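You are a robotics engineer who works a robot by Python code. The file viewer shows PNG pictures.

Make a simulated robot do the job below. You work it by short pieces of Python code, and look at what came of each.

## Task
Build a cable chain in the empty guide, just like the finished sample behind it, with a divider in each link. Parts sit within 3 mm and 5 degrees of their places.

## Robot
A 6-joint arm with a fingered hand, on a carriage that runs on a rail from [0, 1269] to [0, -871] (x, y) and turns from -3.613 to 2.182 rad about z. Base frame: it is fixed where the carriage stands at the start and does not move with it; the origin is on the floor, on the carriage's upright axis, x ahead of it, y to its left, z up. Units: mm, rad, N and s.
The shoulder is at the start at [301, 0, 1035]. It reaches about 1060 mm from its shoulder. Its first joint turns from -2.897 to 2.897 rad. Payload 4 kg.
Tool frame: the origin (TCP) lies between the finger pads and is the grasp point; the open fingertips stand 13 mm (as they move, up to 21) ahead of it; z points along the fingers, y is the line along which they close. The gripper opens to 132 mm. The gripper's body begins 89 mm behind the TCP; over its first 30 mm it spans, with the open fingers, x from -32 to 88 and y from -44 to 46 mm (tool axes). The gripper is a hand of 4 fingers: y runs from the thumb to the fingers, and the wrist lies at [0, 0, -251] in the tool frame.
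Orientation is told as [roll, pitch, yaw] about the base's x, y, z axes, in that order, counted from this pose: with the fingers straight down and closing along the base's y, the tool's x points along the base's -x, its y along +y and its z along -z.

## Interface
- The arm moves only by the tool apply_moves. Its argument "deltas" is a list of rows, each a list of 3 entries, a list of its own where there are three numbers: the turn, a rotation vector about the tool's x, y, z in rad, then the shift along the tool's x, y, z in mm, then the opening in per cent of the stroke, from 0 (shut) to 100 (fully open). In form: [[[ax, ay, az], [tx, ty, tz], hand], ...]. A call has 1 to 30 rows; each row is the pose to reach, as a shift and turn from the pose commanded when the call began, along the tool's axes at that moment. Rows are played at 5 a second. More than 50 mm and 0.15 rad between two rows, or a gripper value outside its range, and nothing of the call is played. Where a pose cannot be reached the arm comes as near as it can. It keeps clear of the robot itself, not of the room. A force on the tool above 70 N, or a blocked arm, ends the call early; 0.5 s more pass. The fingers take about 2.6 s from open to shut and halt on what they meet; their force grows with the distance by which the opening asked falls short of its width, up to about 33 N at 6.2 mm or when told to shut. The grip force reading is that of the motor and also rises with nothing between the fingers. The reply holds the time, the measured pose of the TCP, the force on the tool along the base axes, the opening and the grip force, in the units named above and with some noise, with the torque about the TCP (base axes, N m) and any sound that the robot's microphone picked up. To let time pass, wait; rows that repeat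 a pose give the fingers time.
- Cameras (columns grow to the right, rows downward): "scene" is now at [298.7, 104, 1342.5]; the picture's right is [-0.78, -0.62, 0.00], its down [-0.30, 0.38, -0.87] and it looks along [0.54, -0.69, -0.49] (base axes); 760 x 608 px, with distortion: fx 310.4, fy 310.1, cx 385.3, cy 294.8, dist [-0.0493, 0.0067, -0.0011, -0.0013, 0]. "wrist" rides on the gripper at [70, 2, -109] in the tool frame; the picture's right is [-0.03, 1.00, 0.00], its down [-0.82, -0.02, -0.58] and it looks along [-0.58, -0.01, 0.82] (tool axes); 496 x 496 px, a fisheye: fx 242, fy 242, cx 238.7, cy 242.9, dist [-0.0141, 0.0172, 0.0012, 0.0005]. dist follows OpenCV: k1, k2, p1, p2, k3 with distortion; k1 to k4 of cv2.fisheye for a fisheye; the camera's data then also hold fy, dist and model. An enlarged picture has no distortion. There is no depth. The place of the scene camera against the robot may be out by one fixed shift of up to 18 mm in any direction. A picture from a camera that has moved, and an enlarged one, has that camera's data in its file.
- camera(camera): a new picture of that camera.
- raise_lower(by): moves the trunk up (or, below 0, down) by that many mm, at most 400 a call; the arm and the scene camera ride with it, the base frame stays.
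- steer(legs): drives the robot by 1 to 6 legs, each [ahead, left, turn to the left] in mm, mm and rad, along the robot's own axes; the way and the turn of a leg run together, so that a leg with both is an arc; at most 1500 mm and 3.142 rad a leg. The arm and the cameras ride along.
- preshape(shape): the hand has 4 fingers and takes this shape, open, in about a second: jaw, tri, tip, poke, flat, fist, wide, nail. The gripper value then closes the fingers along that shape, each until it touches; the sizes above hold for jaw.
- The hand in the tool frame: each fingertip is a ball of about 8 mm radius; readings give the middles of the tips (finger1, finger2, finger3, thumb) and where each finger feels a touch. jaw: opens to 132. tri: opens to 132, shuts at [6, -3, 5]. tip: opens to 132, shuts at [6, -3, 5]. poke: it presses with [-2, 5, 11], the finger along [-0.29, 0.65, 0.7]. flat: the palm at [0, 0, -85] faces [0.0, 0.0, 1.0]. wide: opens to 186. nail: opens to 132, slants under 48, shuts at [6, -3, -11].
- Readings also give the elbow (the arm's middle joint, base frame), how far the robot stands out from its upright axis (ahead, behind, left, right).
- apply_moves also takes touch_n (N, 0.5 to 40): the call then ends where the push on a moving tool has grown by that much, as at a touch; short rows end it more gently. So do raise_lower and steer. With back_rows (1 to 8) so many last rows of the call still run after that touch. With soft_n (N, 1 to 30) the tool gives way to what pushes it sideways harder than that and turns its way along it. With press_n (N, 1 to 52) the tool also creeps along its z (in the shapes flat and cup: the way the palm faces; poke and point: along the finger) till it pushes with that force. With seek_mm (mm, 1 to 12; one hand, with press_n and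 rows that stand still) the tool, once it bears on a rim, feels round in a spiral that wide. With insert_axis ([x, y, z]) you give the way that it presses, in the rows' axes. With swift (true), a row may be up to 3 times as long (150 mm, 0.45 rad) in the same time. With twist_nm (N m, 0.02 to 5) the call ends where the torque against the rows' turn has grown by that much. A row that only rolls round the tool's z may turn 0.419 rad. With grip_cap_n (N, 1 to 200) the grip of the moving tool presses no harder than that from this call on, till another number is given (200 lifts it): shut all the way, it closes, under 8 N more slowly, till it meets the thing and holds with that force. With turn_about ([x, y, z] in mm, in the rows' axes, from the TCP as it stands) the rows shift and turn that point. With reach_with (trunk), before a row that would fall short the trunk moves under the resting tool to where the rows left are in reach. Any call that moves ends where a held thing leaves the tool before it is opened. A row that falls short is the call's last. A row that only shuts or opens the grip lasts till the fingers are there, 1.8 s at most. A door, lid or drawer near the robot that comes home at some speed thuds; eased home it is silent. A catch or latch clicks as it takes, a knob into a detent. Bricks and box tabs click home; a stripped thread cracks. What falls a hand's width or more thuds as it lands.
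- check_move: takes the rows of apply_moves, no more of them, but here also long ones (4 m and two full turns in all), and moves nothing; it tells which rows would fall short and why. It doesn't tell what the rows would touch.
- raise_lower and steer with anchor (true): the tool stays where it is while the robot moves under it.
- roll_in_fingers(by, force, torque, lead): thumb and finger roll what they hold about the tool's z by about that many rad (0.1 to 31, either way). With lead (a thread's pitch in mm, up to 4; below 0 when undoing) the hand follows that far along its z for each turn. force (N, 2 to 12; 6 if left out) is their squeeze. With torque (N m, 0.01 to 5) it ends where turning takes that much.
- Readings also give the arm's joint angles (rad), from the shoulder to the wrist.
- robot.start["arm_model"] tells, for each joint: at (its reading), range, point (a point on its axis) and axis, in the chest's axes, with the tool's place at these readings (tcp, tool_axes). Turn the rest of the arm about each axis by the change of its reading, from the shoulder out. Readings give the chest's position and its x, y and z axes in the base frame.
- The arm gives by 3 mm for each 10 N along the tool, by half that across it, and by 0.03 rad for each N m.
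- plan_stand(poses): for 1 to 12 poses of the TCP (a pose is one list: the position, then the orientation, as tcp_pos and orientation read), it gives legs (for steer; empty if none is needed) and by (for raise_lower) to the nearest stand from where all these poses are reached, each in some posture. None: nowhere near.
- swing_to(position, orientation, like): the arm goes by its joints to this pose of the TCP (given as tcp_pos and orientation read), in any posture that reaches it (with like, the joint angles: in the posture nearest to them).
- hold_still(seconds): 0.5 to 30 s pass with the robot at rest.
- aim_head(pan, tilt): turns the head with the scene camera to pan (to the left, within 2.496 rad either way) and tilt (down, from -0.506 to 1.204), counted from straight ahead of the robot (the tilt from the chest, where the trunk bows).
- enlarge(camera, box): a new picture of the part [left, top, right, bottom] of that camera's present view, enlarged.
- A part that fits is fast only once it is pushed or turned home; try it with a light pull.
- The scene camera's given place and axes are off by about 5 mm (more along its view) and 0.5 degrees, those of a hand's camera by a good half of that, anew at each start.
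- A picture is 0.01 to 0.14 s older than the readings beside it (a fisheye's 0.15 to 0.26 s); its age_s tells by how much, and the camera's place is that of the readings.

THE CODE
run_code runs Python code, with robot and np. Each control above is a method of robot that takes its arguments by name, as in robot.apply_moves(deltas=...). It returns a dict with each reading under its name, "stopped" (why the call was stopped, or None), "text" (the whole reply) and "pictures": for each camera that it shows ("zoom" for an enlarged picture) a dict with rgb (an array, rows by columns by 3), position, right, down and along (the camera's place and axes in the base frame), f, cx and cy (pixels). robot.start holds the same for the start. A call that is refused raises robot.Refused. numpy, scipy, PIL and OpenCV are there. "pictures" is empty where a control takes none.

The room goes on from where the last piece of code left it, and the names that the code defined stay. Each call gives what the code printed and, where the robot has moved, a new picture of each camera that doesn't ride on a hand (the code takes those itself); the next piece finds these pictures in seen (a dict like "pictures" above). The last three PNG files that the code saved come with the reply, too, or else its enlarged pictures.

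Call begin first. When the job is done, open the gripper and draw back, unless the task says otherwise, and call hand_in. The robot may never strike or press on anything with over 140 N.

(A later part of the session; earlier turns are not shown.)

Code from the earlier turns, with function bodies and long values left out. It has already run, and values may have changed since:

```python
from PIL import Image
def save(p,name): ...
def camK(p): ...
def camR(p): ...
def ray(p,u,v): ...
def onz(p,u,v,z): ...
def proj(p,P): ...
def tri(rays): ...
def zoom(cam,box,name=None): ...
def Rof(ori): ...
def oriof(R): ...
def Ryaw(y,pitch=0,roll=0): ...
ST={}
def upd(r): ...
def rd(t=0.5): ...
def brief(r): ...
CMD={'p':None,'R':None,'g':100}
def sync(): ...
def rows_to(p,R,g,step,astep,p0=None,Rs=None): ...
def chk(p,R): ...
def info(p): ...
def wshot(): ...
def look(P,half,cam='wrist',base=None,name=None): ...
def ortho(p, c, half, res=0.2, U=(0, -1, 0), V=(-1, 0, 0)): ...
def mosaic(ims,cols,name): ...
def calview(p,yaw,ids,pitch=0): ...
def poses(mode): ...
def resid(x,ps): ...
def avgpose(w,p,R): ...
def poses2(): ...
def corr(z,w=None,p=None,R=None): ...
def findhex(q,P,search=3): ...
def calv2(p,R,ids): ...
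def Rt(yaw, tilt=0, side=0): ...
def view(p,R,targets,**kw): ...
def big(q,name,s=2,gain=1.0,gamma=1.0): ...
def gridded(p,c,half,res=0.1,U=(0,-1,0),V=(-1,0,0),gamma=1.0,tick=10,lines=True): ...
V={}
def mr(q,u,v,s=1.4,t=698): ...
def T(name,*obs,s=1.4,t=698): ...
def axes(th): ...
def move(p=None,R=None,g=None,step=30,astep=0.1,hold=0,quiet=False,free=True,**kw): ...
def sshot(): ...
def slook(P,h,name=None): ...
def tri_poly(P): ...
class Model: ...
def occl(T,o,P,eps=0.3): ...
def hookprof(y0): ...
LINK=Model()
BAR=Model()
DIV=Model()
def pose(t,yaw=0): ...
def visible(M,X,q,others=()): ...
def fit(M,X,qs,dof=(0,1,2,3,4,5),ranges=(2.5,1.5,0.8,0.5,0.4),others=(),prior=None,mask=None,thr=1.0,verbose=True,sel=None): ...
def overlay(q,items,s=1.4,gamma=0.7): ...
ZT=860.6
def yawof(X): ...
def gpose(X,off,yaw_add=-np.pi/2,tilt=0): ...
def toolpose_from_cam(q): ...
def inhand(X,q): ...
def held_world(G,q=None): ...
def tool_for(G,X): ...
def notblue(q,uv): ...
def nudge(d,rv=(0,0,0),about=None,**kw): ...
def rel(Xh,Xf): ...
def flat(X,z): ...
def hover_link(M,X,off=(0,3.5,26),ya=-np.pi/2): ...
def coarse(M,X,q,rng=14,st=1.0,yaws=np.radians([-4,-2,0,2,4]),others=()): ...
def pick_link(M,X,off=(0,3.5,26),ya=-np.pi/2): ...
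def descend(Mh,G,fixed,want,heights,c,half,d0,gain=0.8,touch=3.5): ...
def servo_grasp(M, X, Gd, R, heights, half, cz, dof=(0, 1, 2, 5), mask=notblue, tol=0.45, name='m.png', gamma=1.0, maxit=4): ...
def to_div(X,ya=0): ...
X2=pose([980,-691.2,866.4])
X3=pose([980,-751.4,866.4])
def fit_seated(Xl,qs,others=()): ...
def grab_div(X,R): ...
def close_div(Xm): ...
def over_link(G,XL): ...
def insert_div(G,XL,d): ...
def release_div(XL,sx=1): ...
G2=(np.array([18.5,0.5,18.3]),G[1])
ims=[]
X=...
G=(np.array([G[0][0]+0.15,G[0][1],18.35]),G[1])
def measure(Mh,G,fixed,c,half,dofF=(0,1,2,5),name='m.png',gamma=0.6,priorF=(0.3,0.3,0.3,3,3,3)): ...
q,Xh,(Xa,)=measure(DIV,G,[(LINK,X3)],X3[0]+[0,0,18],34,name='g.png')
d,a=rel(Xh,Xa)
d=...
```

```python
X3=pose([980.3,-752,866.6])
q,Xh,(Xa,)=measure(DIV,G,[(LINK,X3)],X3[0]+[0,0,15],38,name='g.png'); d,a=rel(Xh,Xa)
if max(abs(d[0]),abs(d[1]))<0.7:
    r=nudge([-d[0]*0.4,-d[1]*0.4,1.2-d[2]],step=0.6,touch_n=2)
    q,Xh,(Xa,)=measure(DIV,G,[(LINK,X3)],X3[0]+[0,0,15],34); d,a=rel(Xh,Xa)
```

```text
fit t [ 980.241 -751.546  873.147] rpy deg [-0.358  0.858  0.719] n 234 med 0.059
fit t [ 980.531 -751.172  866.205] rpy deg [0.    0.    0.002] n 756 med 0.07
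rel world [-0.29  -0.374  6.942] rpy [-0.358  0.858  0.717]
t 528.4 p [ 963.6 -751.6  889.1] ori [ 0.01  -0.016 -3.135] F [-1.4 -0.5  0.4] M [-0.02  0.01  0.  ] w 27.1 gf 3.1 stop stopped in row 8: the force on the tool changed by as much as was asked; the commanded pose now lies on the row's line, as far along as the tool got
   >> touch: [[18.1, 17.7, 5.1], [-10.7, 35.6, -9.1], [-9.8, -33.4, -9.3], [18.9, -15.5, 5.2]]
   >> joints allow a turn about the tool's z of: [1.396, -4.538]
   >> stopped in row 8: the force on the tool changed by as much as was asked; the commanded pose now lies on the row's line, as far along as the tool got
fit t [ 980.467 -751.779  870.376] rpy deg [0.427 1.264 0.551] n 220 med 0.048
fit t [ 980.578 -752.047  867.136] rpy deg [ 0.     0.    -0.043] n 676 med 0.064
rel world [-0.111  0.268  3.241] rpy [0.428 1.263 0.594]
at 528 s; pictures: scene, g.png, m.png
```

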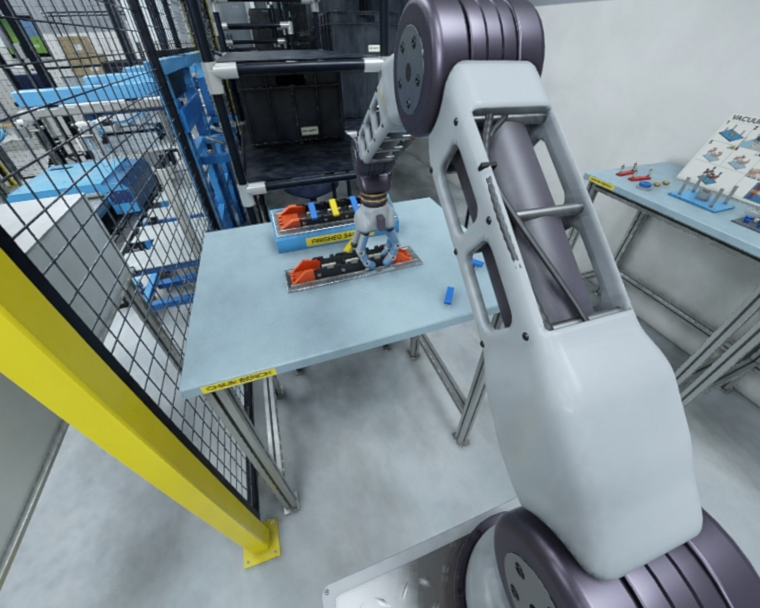

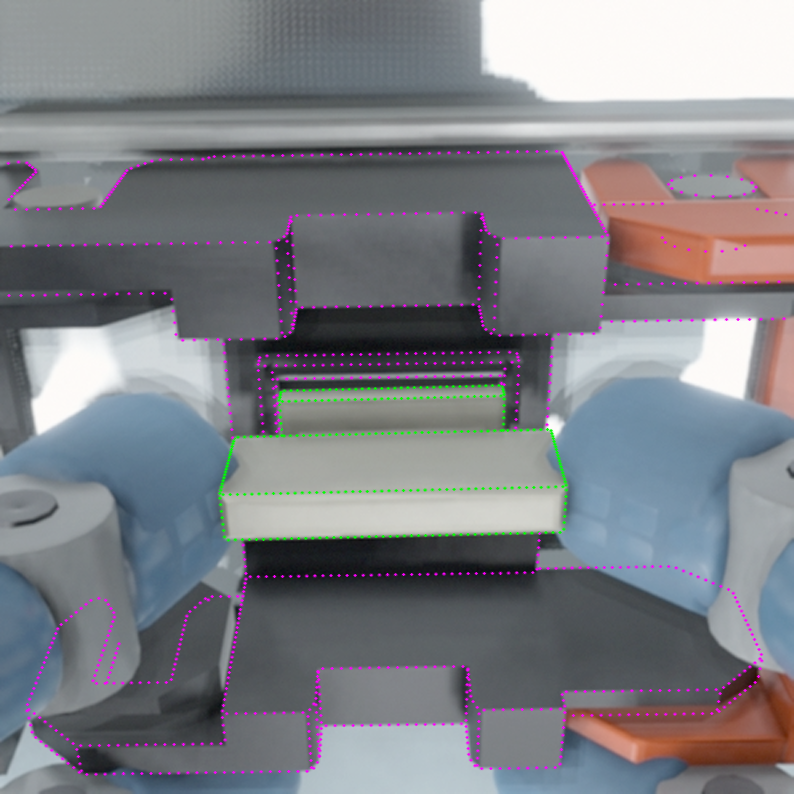

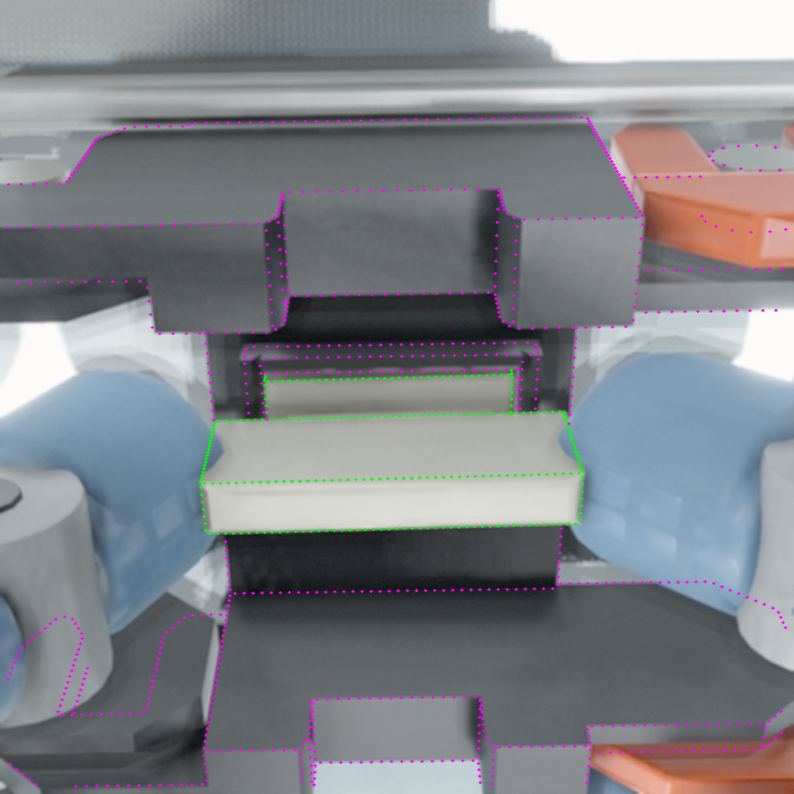

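```python
r=move(g=29,hold=7,free=False); print(r['fingertips'])
r=nudge([-2.2,0,0],step=1)
r=nudge([0,0,8],step=2,touch_n=2)
r=nudge([0,0,32],step=5,touch_n=2); sync()
wshot(); ims=[]
for XL in (X3,X2):
    q=corr(look(XL[0]+[0,0,15],36)); Xl=fit(LINK,XL,[q],dof=(0,1),ranges=(3,2),verbose=False,mask=notblue); Xa,Xd=fit_seated(Xl,[q]); ims.append(overlay(q,[(DIV,Xd),(LINK,Xa)],s=1.4,gamma=0.6))
mosaic(ims,2,'g.png')
nudge([0,0,50],quiet=True); sync()
qy,=view([1010,-715,990],Rt(-np.pi),[([1075,-720,870],45)])
move([930,-850,990],Rt(-np.pi/2),quiet=True)
qb1,qb2=view([850,-980,990],Rt(-np.pi/2),[([890,-992,870],45),([792,-869,870],45)])
mosaic([gridded(qy,[1075,-720,871.5],45,0.2),gridded(qb1,[890,-992,871.5],45,0.2),gridded(qb2,[792,-869,871.5],45,0.2)],3,'m.png')
```

```text
t 531.0 p [ 963.7 -751.8  889. ] ori [ 0.01  -0.016 -3.135] F [-0.84  0.07  0.31] M [-0.01 -0.05 -0.03] w 36.3 gf 0.1 stop None
   >> touch: [-, [-10.5, 39.4, -10.4], -, -]
   >> joints allow a turn about the tool's z of: [1.396, -4.538]
[[18.2, 27.8, 5.8], [-18.7, 23.2, 4.3], [-18.3, -22.2, 4.5], [18.1, -27.9, 6.5]]
t 532.4 p [ 960.  -751.1  888.8] ori [ 0.01  -0.016 -3.135] F [ 0.03  0.24 -0.05] M [-0.03  0.01  0.01] w 36.6 gf 0.1 stop None
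   >> joints allow a turn about the tool's z of: [1.396, -4.538]
t 533.8 p [ 960.5 -750.7  897.2] ori [ 0.01  -0.016 -3.135] F [ 0.07 -0.22  0.16] M [-0.03  0.02  0.  ] w 36.8 gf 0.0 stop None
   >> joints allow a turn about the tool's z of: [1.396, -4.363]
t 535.8 p [ 960.8 -750.1  928.7] ori [ 0.01  -0.016 -3.135] F [ 0.02 -0.04  0.02] M [ 0.02 -0.02 -0.03] w 36.8 gf 0.1 stop None
   >> joints allow a turn about the tool's z of: [1.396, -4.363]
fit t [ 980.572 -751.567  866.11 ] rpy deg [ 0.     0.    -0.037] n 651 med 0.064
fit t [ 980.847 -751.247  869.659] rpy deg [ 0.4   -0.168  0.135] n 226 med 0.04
rel world [0.275 0.32  3.549] rpy [ 0.4   -0.168  0.171]
fit t [ 980.395 -691.505  866.264] rpy deg [0.    0.    0.094] n 621 med 0.065
fit t [ 980.683 -691.535  869.654] rpy deg [ 0.224 -0.327  0.039] n 231 med 0.046
rel world [ 0.288 -0.03   3.391] rpy [ 0.225 -0.327 -0.055]
at 544 s; pictures: scene, g.png, m.png
```

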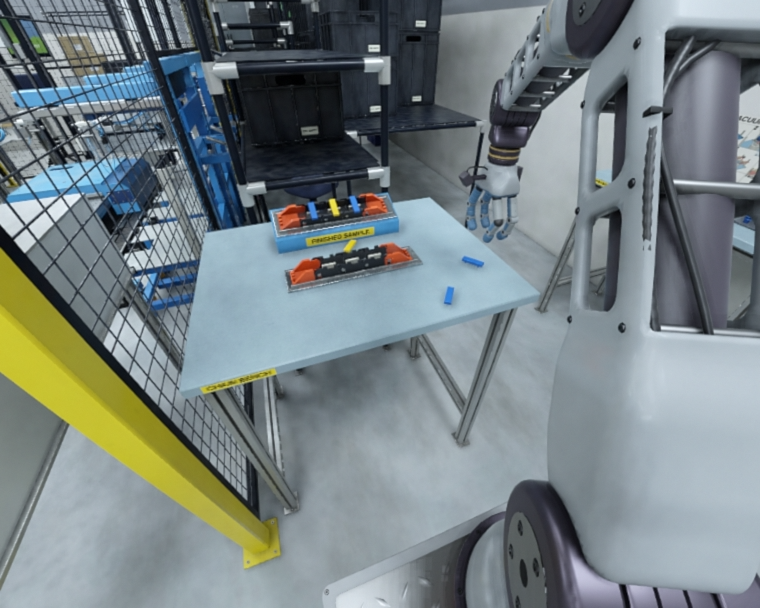

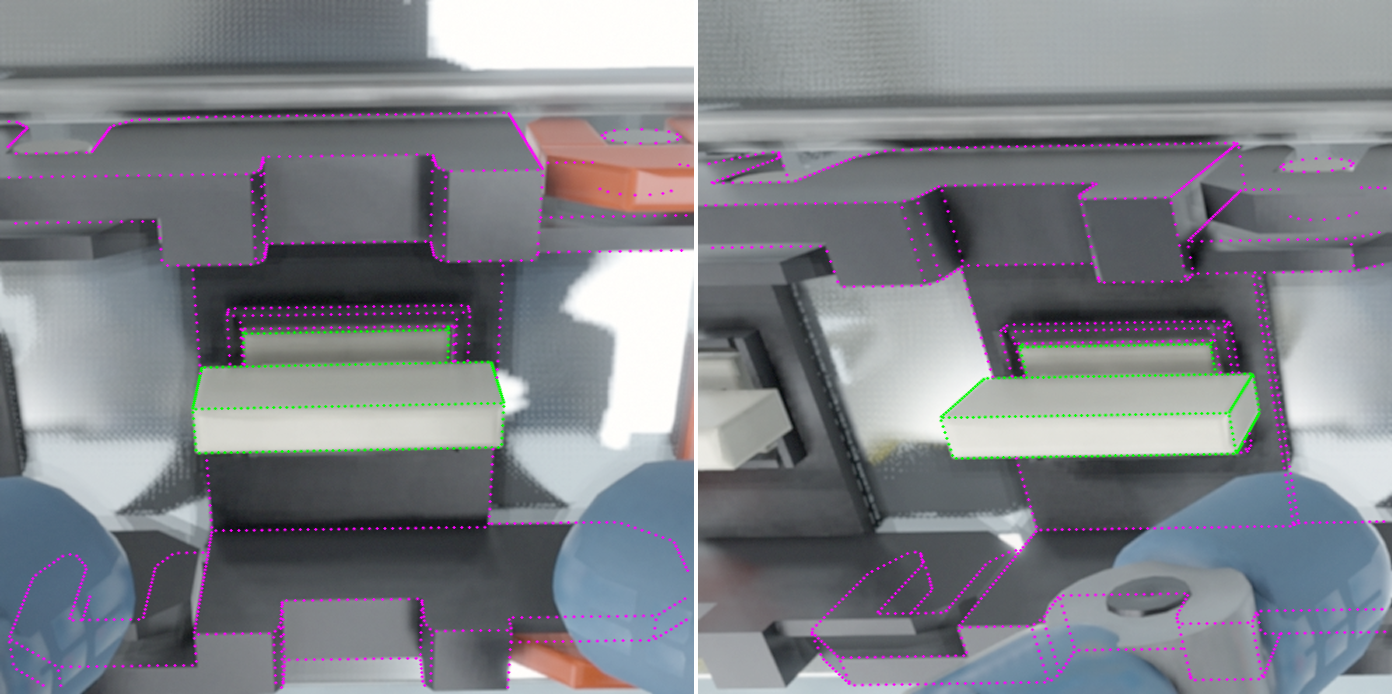

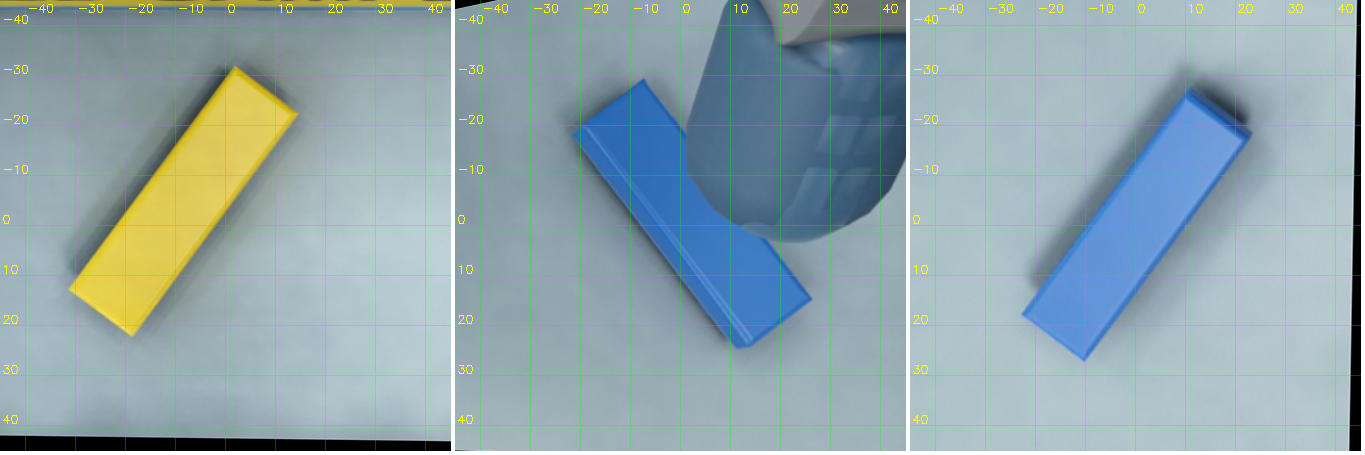

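```python
ZB=ZT+3
XY=fit(BAR,pose([1079.8,-711.7,ZB],np.radians(-36.7)),[qy],dof=(0,1,5))
XB1=fit(BAR,pose([892.7,-994.5,ZB],np.radians(37.2)),[qb1],dof=(0,1,5),ranges=(1.5,0.8,0.5))
XB2=fit(BAR,pose([792,-868.6,ZB],np.radians(-36.6)),[qb2],dof=(0,1,5))
Xt=fit(BAR,XB2,[V['R_left'],V['R_top'],V['R_front']])
mosaic([overlay(V[k],[(BAR,fit(BAR,Xt,[V[k]],ranges=(1,0.6,0.4)))],s=1,gamma=0.9) for k in ['R_left','R_top','R_front']],3,'g.png')
GB=[18.4+8.5,0.6,5+5.8]
def to_bar(X):
    R=Rt(yawof(X)-np.pi); p=np.array([X[0][0],X[0][1],ZB])-R@np.array(GB)
    move([p[0],p[1],max(CMD['p'][2],950)],R,g=21,quiet=True,hold=1)
    move(p+[0,0,28],R,quiet=True,step=12,hold=2)
    return R
move([800,-870,980],Rt(-2.6),quiet=True)
R=to_bar(XB2)
Xm=servo_grasp(BAR,XB2,GB,R,[14,1.5],42,4,mask=None,dof=(0,1,5),tol=0.8)
brief(ST['r'])
```

```text
fit t [1079.684 -711.479  863.6  ] rpy deg [  0.      0.    -36.611] n 139 med 0.046
fit t [ 892.569 -995.523  863.6  ] rpy deg [ 0.     0.    36.879] n 179 med 0.084
fit t [ 791.443 -868.807  863.6  ] rpy deg [  0.      0.    -36.583] n 155 med 0.05
fit t [ 791.496 -869.076  864.228] rpy deg [  0.189  -0.232 -36.616] n 469 med 0.05
fit t [ 793.129 -873.666  860.277] rpy deg [  2.595  -2.406 -34.581] n 234 med 0.044
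fit t [ 791.16  -868.854  863.984] rpy deg [  0.1     3.547 -36.664] n 142 med 0.041
fit t [ 792.462 -867.973  862.905] rpy deg [ -0.402   0.491 -35.88 ] n 227 med 0.062
h 14 err [ -1.428   0.916 -15.485] part [ 791.289 -868.984  863.6  ] -36.64 tool yaw 143.25
h 1.5 err [  2.328  -0.485 -11.237] part [ 792.121 -868.644  863.6  ] -36.58 tool yaw 143.28
h 1.5 err [-1.496  0.386  0.143] part [ 791.517 -868.33   863.6  ] -36.57 tool yaw 143.31
h 1.5 err [ 0.351 -0.69  -0.293] part [ 790.563 -868.573  863.6  ] -36.59 tool yaw 143.27
t 554.8 p [ 768.9 -851.6  875.4] ori [0.    0.    2.501] F [-0.51  0.17  0.43] M [-0.01 -0.02 -0.01] w 27.3 gf 0.1 stop None
   >> joints allow a turn about the tool's z of: [1.047, -4.887]
at 555 s; pictures: scene, g.png, m.png
```

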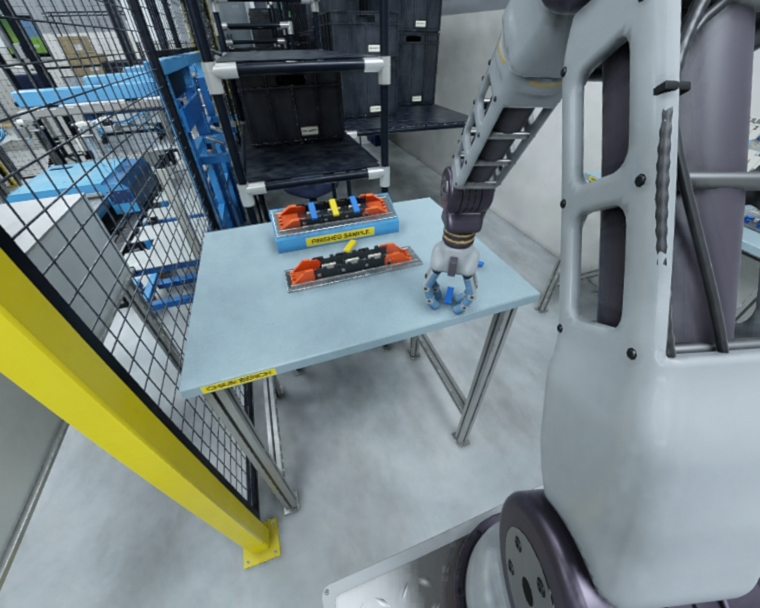

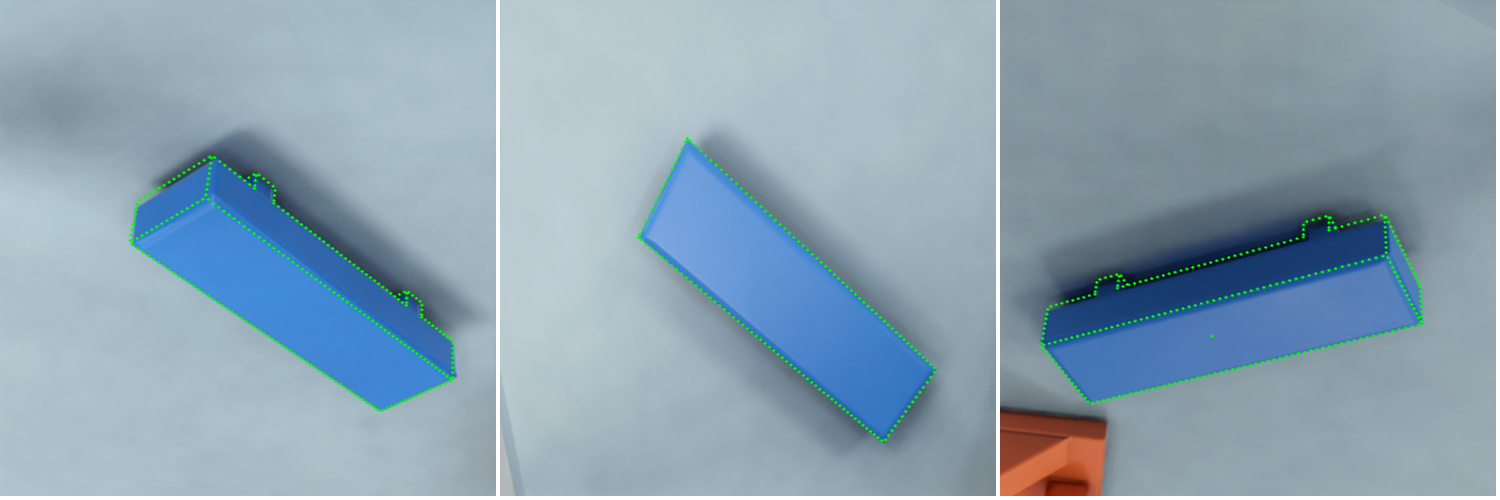

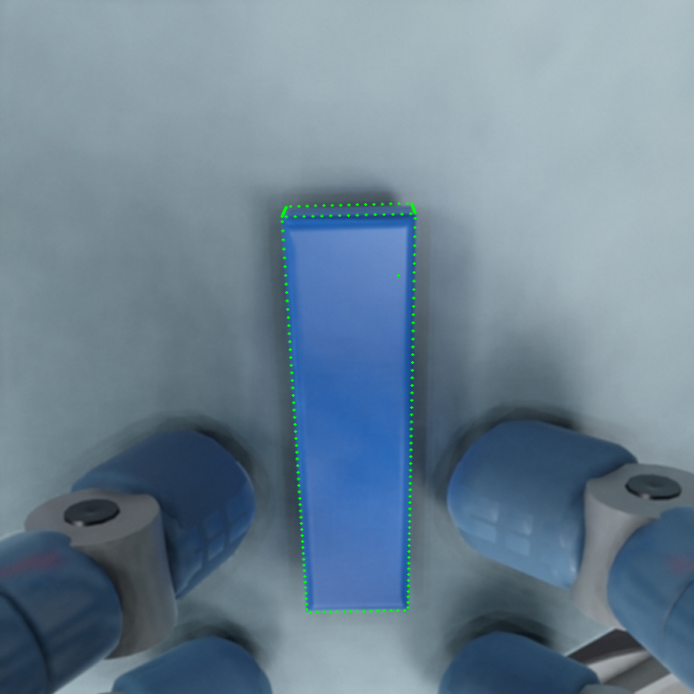

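```python
def close_bar(Xm):
    r=nudge([0,0,-5],step=0.5,touch_n=1.5,hold=1)
    r=nudge([0,0,0.7],step=1)
    r=move(g=5,hold=12,grip_cap_n=8,free=False); print(r['fingertips'])
    wshot(); q=corr(look(Xm[0]+[0,0,4],42)); Xg=fit(BAR,Xm,[q],dof=(0,1,2,5)); G=inhand(Xg,q); print(G[0]); im1=overlay(q,[(BAR,Xg)],gamma=1)
    r=nudge([0,0,16],step=4)
    wshot(); q=corr(look(Xm[0]+[0,0,20],42)); Xg=fit(BAR,held_world(G,q),[q],ranges=(1.5,0.8,0.5,0.4)); G=inhand(Xg,q); print(G[0])
    mosaic([im1,overlay(q,[(BAR,Xg)],gamma=1)],2,'g.png')
    sshot(); slook(Xg[0],45,'z.png'); return G
G=close_bar(Xm)
```

```text
t 556.7 p [ 769.3 -851.   875. ] ori [0.    0.    2.501] F [-0.2 -0.3  0.1] M [-0.03  0.    0.  ] w 27.3 gf 0.1 stop stopped in row 7: the force on the tool changed by as much as was asked; the commanded pose now lies on the row's line, as far along as the tool got
   >> joints allow a turn about the tool's z of: [1.047, -4.887]
   >> stopped in row 7: the force on the tool changed by as much as was asked; the commanded pose now lies on the row's line, as far along as the tool got
t 557.4 p [ 769.3 -851.   875. ] ori [0.    0.    2.501] F [-0.3  -0.18  0.32] M [ 0.   -0.02  0.01] w 27.3 gf 0.0 stop None
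   >> joints allow a turn about the tool's z of: [1.047, -4.887]
t 560.2 p [ 769.4 -851.   875.4] ori [ 0.    -0.002  2.501] F [ 0.14 -0.13  0.25] M [-0.02  0.02 -0.04] w 11.7 gf 7.5 stop None
   >> touch: [[18.2, 7.5, 5.1], -, -, [18.3, -8.4, 5.1]]
   >> joints allow a turn about the tool's z of: [1.047, -4.887]
[[18.2, 13.2, 4.5], [-17.8, 6.2, 1.6], [-18.8, -7.8, 1.5], [17.8, -14.0, 4.3]]
fit t [ 791.769 -867.167  864.189] rpy deg [  0.      0.    -37.007] n 159 med 0.04
[27.396  0.132 10.692]
t 561.5 p [ 770.5 -851.7  890.4] ori [ 0.    -0.002  2.501] F [0.28 0.1  0.13] M [-0.03 -0.03 -0.02] w 11.7 gf 8.2 stop None
   >> touch: [[18.1, 8.4, 4.8], -, -, [18.5, -8.5, 5.3]]
   >> joints allow a turn about the tool's z of: [1.047, -4.887]
fit t [ 791.893 -868.46   879.124] rpy deg [ -1.015   0.914 -36.925] n 148 med 0.025
[27.574  0.302 10.76 ]
at 562 s; pictures: scene, g.png, z.png
```

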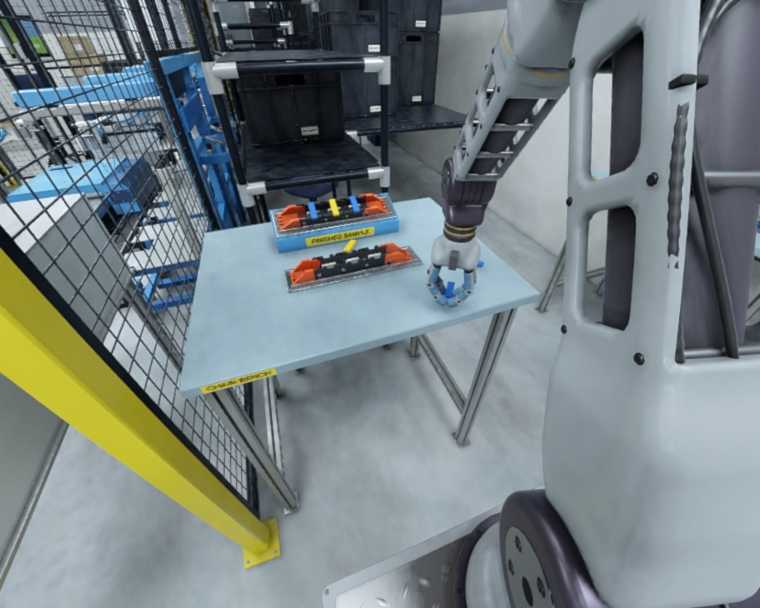

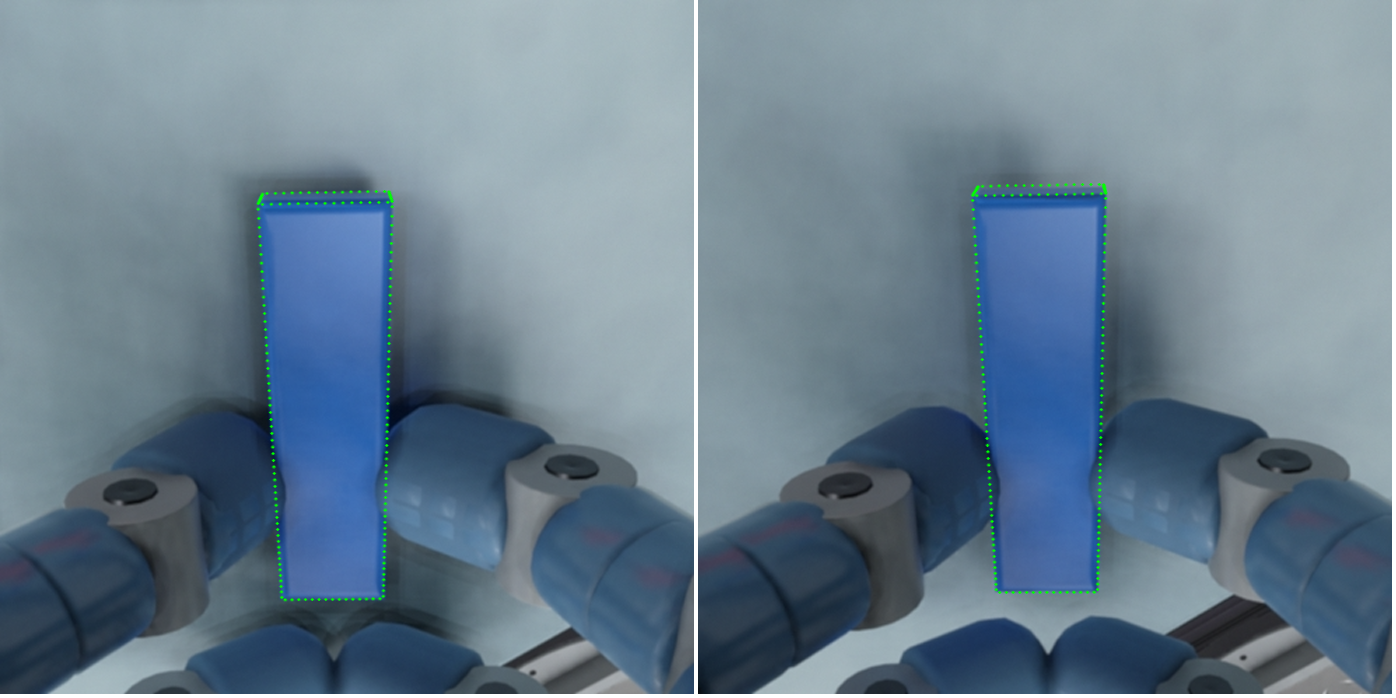

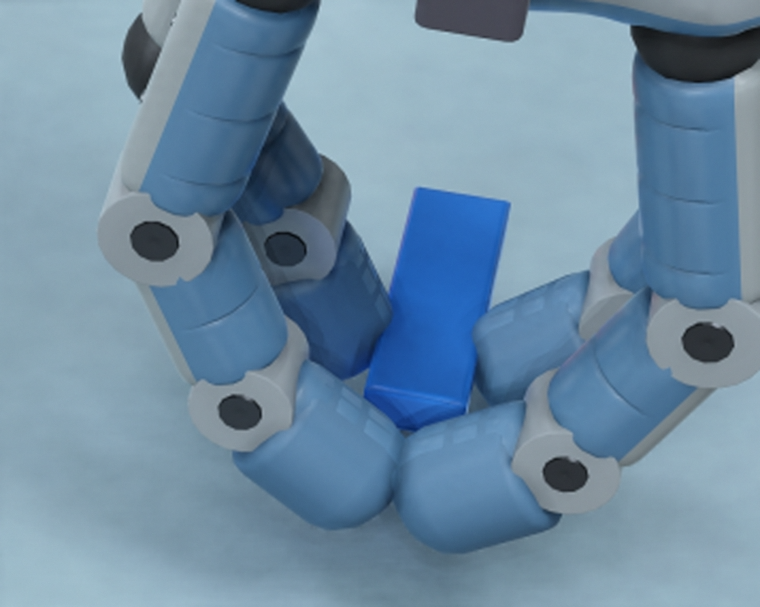

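```python
def measure_bar(G,XL,others=(),name='m.png',half=42):
    wshot(); q=corr(look(XL[0]+[0,0,28],half)); Xh=held_world(G,q)
    Xh=fit(BAR,Xh,[q],dof=(0,1,5),ranges=(1.2,0.6),verbose=False); Xh=fit(BAR,Xh,[q],ranges=(0.6,0.4,0.3),prior=(0,0,3,0.5,0.5,0))
    oth=[(BAR,Xh),(DIV,(XL[0]+[0,0,3.6],XL[1]))]+list(others)
    Xl=coarse(LINK,XL,q,rng=2.5,st=0.5,yaws=[0],others=oth)
    Xl=fit(LINK,Xl,[q],others=oth,dof=(0,1,2,5),mask=notblue,ranges=(1.5,1.0,0.6,0.4))
    if name: Image.fromarray(overlay(q,[(BAR,Xh),(LINK,Xl),(DIV,(Xl[0]+[0,0,3.6],Xl[1]))],s=1.6,gamma=0.6)).save(name)
    d,a=rel(Xh,Xl); return q,Xh,Xl,d,a
def bar_over(G,XL):
    nudge([0,0,955-CMD['p'][2]],step=12,quiet=True); sync()
    p,R=tool_for(G,pose(XL[0]+[0,0,75])); print(p,oriof(R))
    move(p,R,step=15,quiet=True)
    p,R=tool_for(G,pose(XL[0]+[0,0,39]))
    r=move(p,R,step=6,hold=3,touch_n=2)
X1=pose([980,-631.2,866.4]); X2=pose([980.2,-691.4,866.4]); X3=pose([980.3,-751.7,866.4])
bar_over(G,X1)
q,Xh,Xl,d,a=measure_bar(G,X1)
sshot(); slook(X1[0]+[0,0,30],45,'z.png')
```

```text
[ 952.269 -631.189  951.753] [-0.018  0.015 -3.138]
t 569.9 p [ 950.9 -630.4  915.2] ori [-0.016  0.014 -3.136] F [-0.41 -0.27 -0.11] M [ 0.01 -0.02  0.02] w 11.5 gf 7.5 stop None
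   >> touch: [[18.4, 7.9, 4.6], -, -, [18.2, -7.7, 4.8]]
   >> joints allow a turn about the tool's z of: [1.222, -4.538]
fit t [ 979.722 -630.794  905.59 ] rpy deg [-0.04  -0.194  0.284] n 155 med 0.042
fit t [ 980.235 -631.558  865.965] rpy deg [0.    0.    0.002] n 419 med 0.071
rel world [-0.513  0.763 39.625] rpy [-0.04  -0.194  0.282]
at 570 s; pictures: scene, m.png, z.png
```

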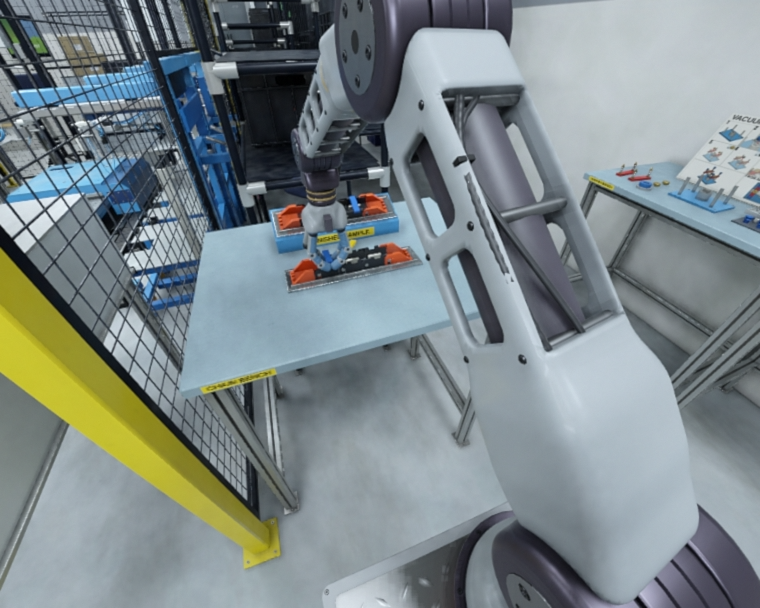

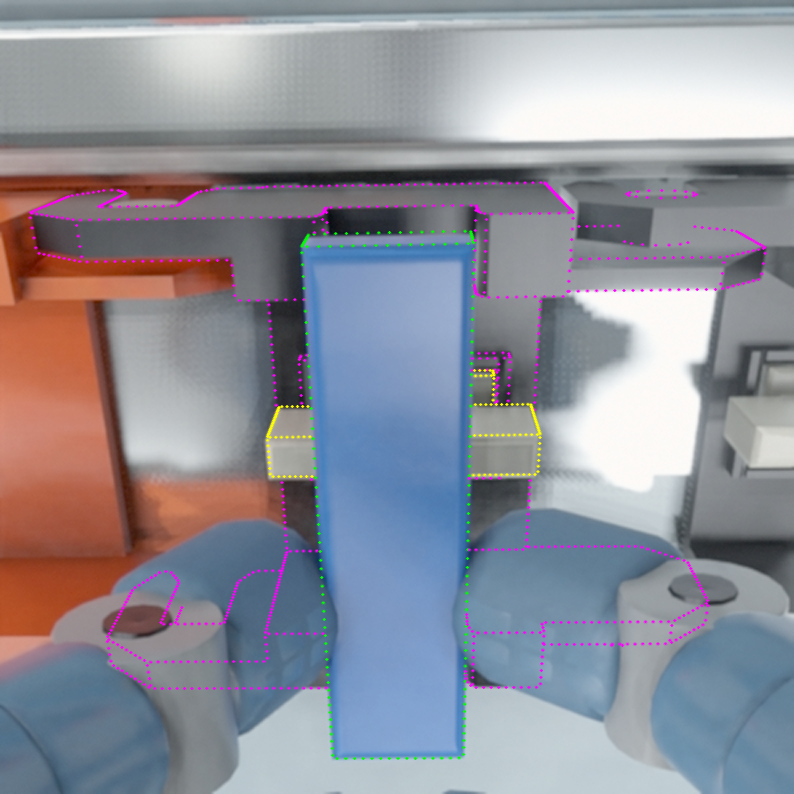

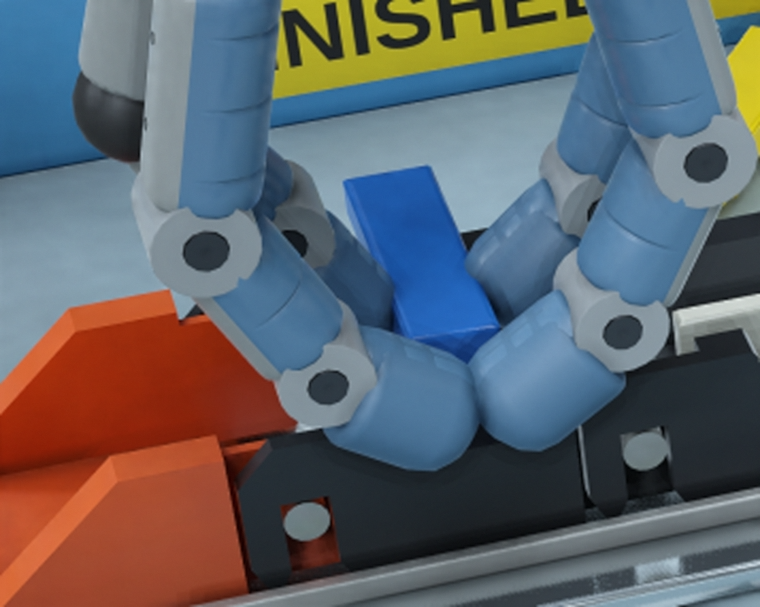

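```python
def bar_down(G,XL,d,heights,others=()):
    for h in heights:
        for it in range(3):
            e=np.clip(-d*0.7,-1.5,1.5); e[2]=h-d[2] if it==0 else 0
            r=nudge(e,step=1,touch_n=2.5,quiet=True); F=np.array(r.get('mean force',r['contact_force']))
            q,Xh,Xl,d,a=measure_bar(G,XL,others); print('  h',h,'F',F)
            if r['stopped']: return d,False
            if max(abs(d[0]),abs(d[1]))<0.55 or h>34: break
    return d,True
G=inhand(Xh,q)
d,ok=bar_down(G,X1,d,[32.5,27.5])
if ok:
    r=nudge([0,0,-7],step=0.6,touch_n=3)
    q,Xh,Xl,d,a=measure_bar(G,X1)
sshot(); slook(X1[0]+[0,0,25],45,'z.png')
```

```text
fit t [ 980.977 -632.249  899.43 ] rpy deg [ 0.028 -0.218  0.271] n 157 med 0.064
fit t [ 980.443 -632.081  866.372] rpy deg [0.    0.    0.025] n 412 med 0.064
rel world [ 0.534 -0.168 33.058] rpy [ 0.028 -0.218  0.245]
  h 32.5 F [-0.22  0.15  0.01]
fit t [ 980.834 -631.813  895.049] rpy deg [ 0.025 -0.934  0.224] n 161 med 0.055
fit t [ 980.16  -631.619  866.889] rpy deg [0.    0.    0.002] n 413 med 0.068
rel world [ 0.673 -0.195 28.16 ] rpy [ 0.025 -0.934  0.222]
  h 27.5 F [-0.01 -0.02  0.32]
fit t [ 980.512 -631.414  894.397] rpy deg [-0.014 -0.427  0.036] n 163 med 0.073
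fit t [ 981.273 -630.934  866.861] rpy deg [0.    0.    0.043] n 459 med 0.072
rel world [-0.761 -0.48  27.536] rpy [-0.014 -0.427 -0.006]
  h 27.5 F [ 0.2   0.08 -0.17]
fit t [ 980.49  -631.359  894.452] rpy deg [ 0.041 -0.132  0.354] n 160 med 0.072
fit t [ 980.638 -631.036  867.031] rpy deg [0.    0.    0.028] n 451 med 0.074
rel world [-0.148 -0.323 27.42 ] rpy [ 0.041 -0.132  0.326]
  h 27.5 F [-0.05 -0.4   0.25]
t 578.7 p [ 952.4 -630.   898.8] ori [-0.016  0.016 -3.136] F [ 0.7 -0.9  1.9] M [-0.04  0.   -0.01] w 11.6 gf 7.7 stop stopped in row 13: the force on the tool changed by as much as was asked; the commanded pose now lies on the row's line, as far along as the tool got
   >> touch: [[18.4, 7.8, 4.3], -, -, [18.5, -8.5, 5.2]]
   >> joints allow a turn about the tool's z of: [1.222, -4.538]
   >> heard: snap
   >> stopped in row 13: the force on the tool changed by as much as was asked; the commanded pose now lies on the row's line, as far along as the tool got
fit t [ 980.65  -630.752  889.451] rpy deg [-0.168 -0.357  0.168] n 152 med 0.046
fit t [ 980.566 -630.685  866.747] rpy deg [0.    0.    0.174] n 454 med 0.093
rel world [ 0.084 -0.066 22.704] rpy [-0.167 -0.358 -0.006]
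at 579 s; pictures: scene, m.png, z.png
```

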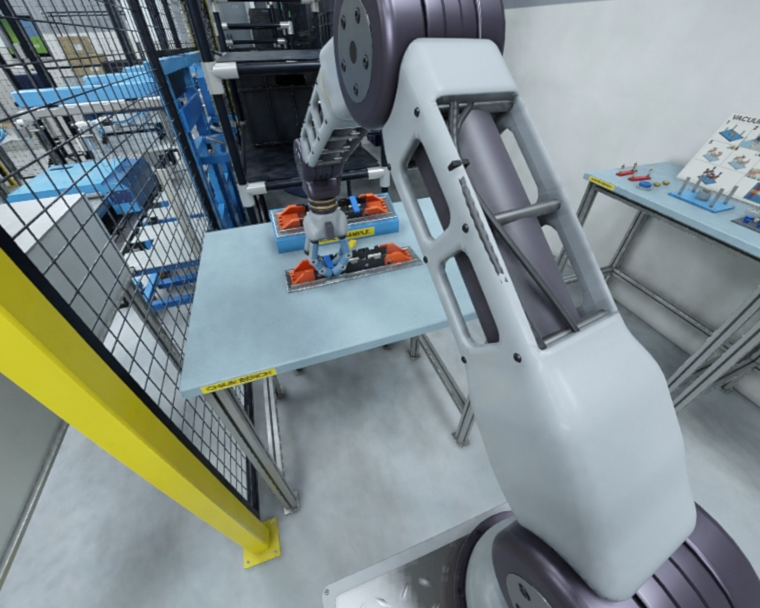

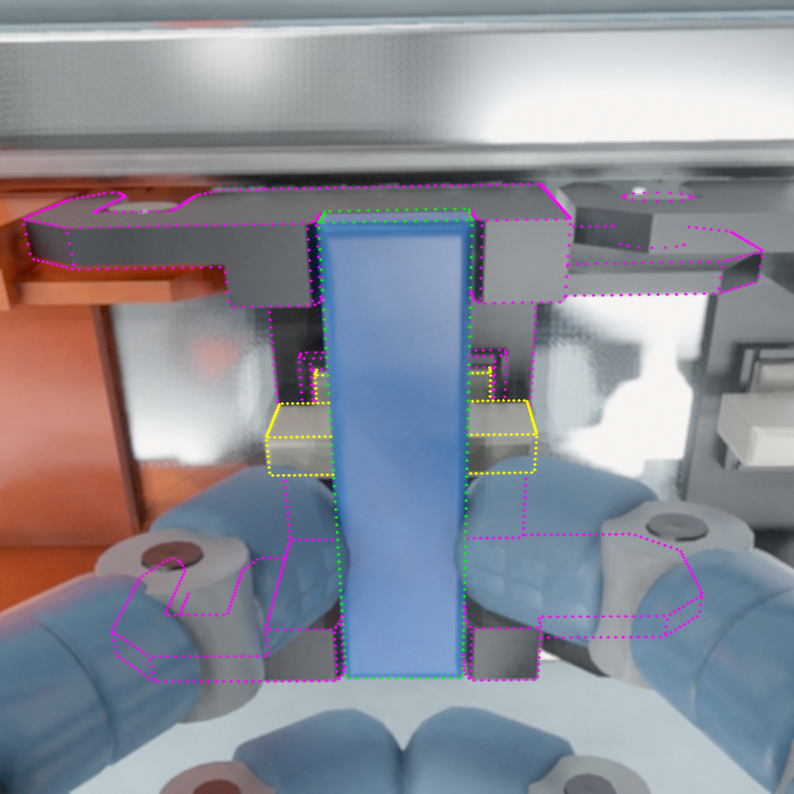

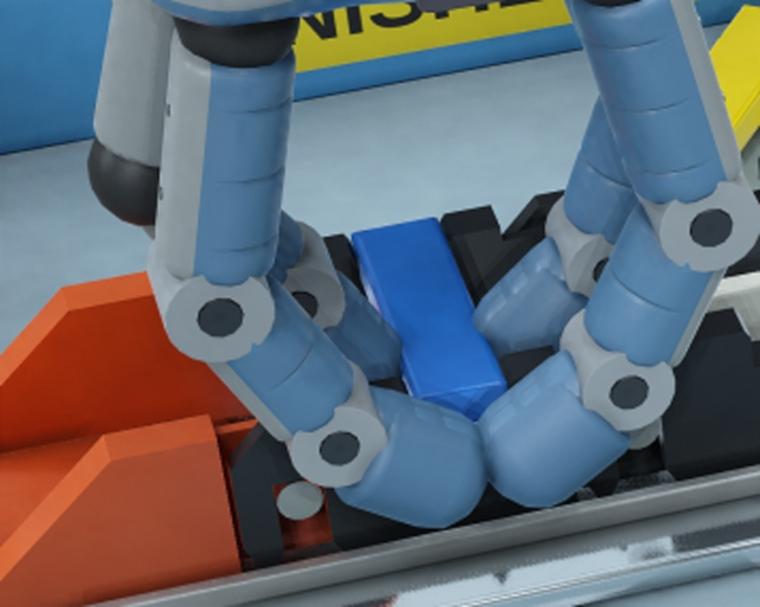

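```python
def release_bar():
    r=move(g=20,hold=7,free=False)
    r=nudge([0,0,10],step=2,touch_n=2)
    r=nudge([0,0,40],step=8,touch_n=3); sync()
release_bar()
R=Rt(yawof(XY)-np.pi); p=np.array([XY[0][0],XY[0][1],ZB])-R@np.array(GB); print(p)
move([990,-680,985],R,g=20,quiet=True)
chk(p,R)
r=move(p+[0,0,70],R,step=12,hold=2,touch_n=3)
r=move(p+[0,0,30],R,step=6,hold=2,touch_n=2)
w=wshot(); save(w,'w.png')
sshot(); slook([1090,-700,930],110,'z.png')
```

```text
t 581.4 p [ 952.3 -630.4  899.6] ori [-0.016  0.014 -3.136] F [-0.08  0.05  0.4 ] M [-0.01 -0.02  0.  ] w 26.7 gf 0.0 stop None
   >> joints allow a turn about the tool's z of: [1.222, -4.538]
t 583.2 p [ 953.4 -629.9  908.8] ori [-0.016  0.014 -3.136] F [-0.15 -0.26 -0.52] M [ 0.01  0.02 -0.02] w 26.7 gf 0.0 stop None
   >> joints allow a turn about the tool's z of: [1.222, -4.538]
t 585.4 p [ 952.7 -631.   947.8] ori [-0.016  0.014 -3.136] F [ 0.01 -0.56  0.19] M [-0.02  0.03 -0.03] w 26.7 gf 0.1 stop None
   >> joints allow a turn about the tool's z of: [1.222, -4.538]
[1058.45  -694.955  874.4  ]
every row is in reach
fingertips at the last pose, as now bent (base frame): [[1060.0, -722.0, 871.0], [1032.0, -700.0, 871.0], [1056.0, -667.0, 871.0], [1085.0, -689.0, 871.0]]
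t 591.1 p [1058.  -694.5  943.7] ori [-0.002  0.     2.503] F [-0.02  0.05  0.31] M [ 0.04  0.01 -0.03] w 26.7 gf 0.0 stop None
   >> joints allow a turn about the tool's z of: [0.698, -5.236]
t 593.4 p [1059.1 -694.4  906. ] ori [-0.002 -0.001  2.499] F [0.05 0.11 0.26] M [-0.02  0.02  0.03] w 26.7 gf 0.1 stop None
   >> joints allow a turn about the tool's z of: [0.698, -5.236]
at 593 s; pictures: scene, w.png, z.png
```

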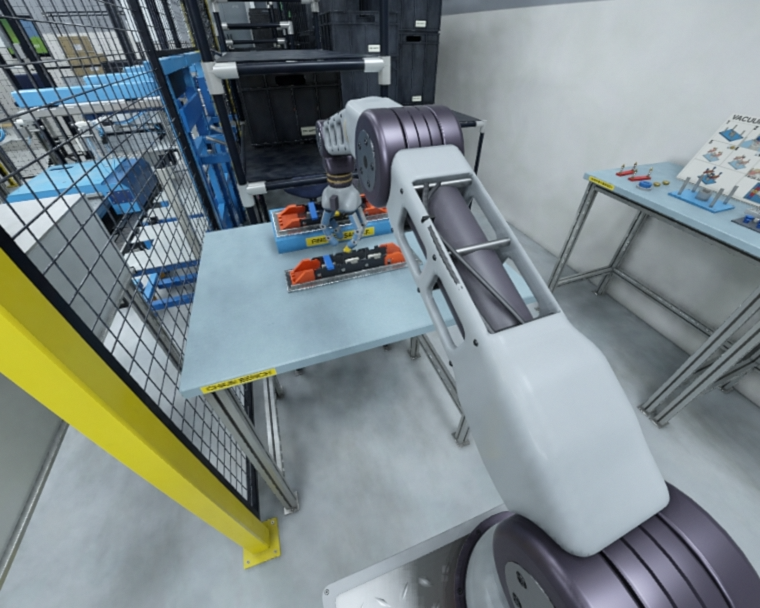

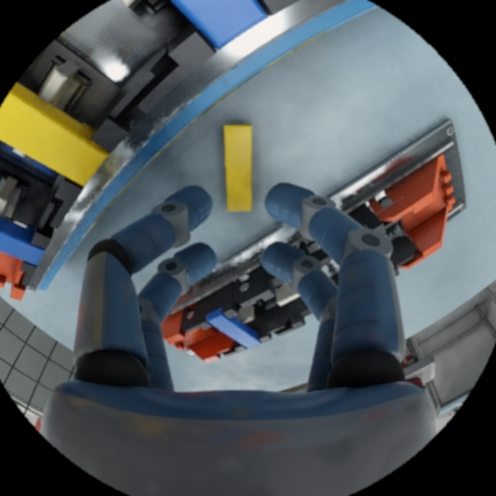

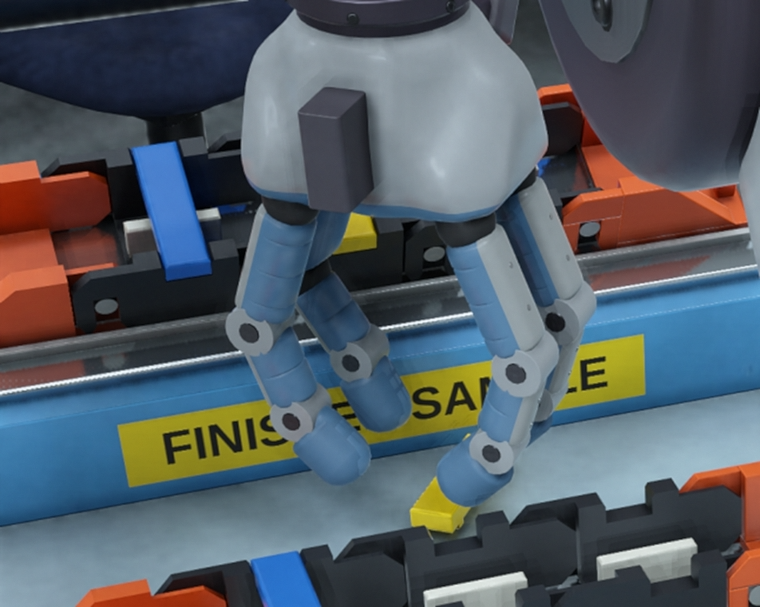

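```python
move(g=17,hold=4,quiet=True)
GBy=[18.4+7.5,0.6,5+5.8]
Xm=servo_grasp(BAR,XY,GBy,R,[14,6,2],42,4,mask=None,dof=(0,1,5),tol=0.9)
brief(ST['r'])
```

```text
h 14 err [  0.36   -0.052 -17.624] part [1079.786 -710.084  863.6  ] -36.64 tool yaw 143.19
h 6 err [ 1.186 -0.511 -7.277] part [1079.952 -711.492  863.6  ] -36.59 tool yaw 143.21
h 2 err [-0.671  0.094 -4.82 ] part [1079.215 -710.852  863.6  ] -36.55 tool yaw 143.24
h 2 err [-0.762  0.158 -0.401] part [1080.198 -711.107  863.6  ] -36.5 tool yaw 143.33
t 598.8 p [1060.4 -695.4  876.8] ori [-0.001  0.002  2.503] F [ 0.62  0.13 -0.19] M [-0.04  0.01  0.  ] w 22.3 gf 0.0 stop None
   >> touch: [-, [-23.1, 25.2, 10.7], -, -]
   >> joints allow a turn about the tool's z of: [0.698, -5.236]
at 599 s; pictures: scene, m.png
```

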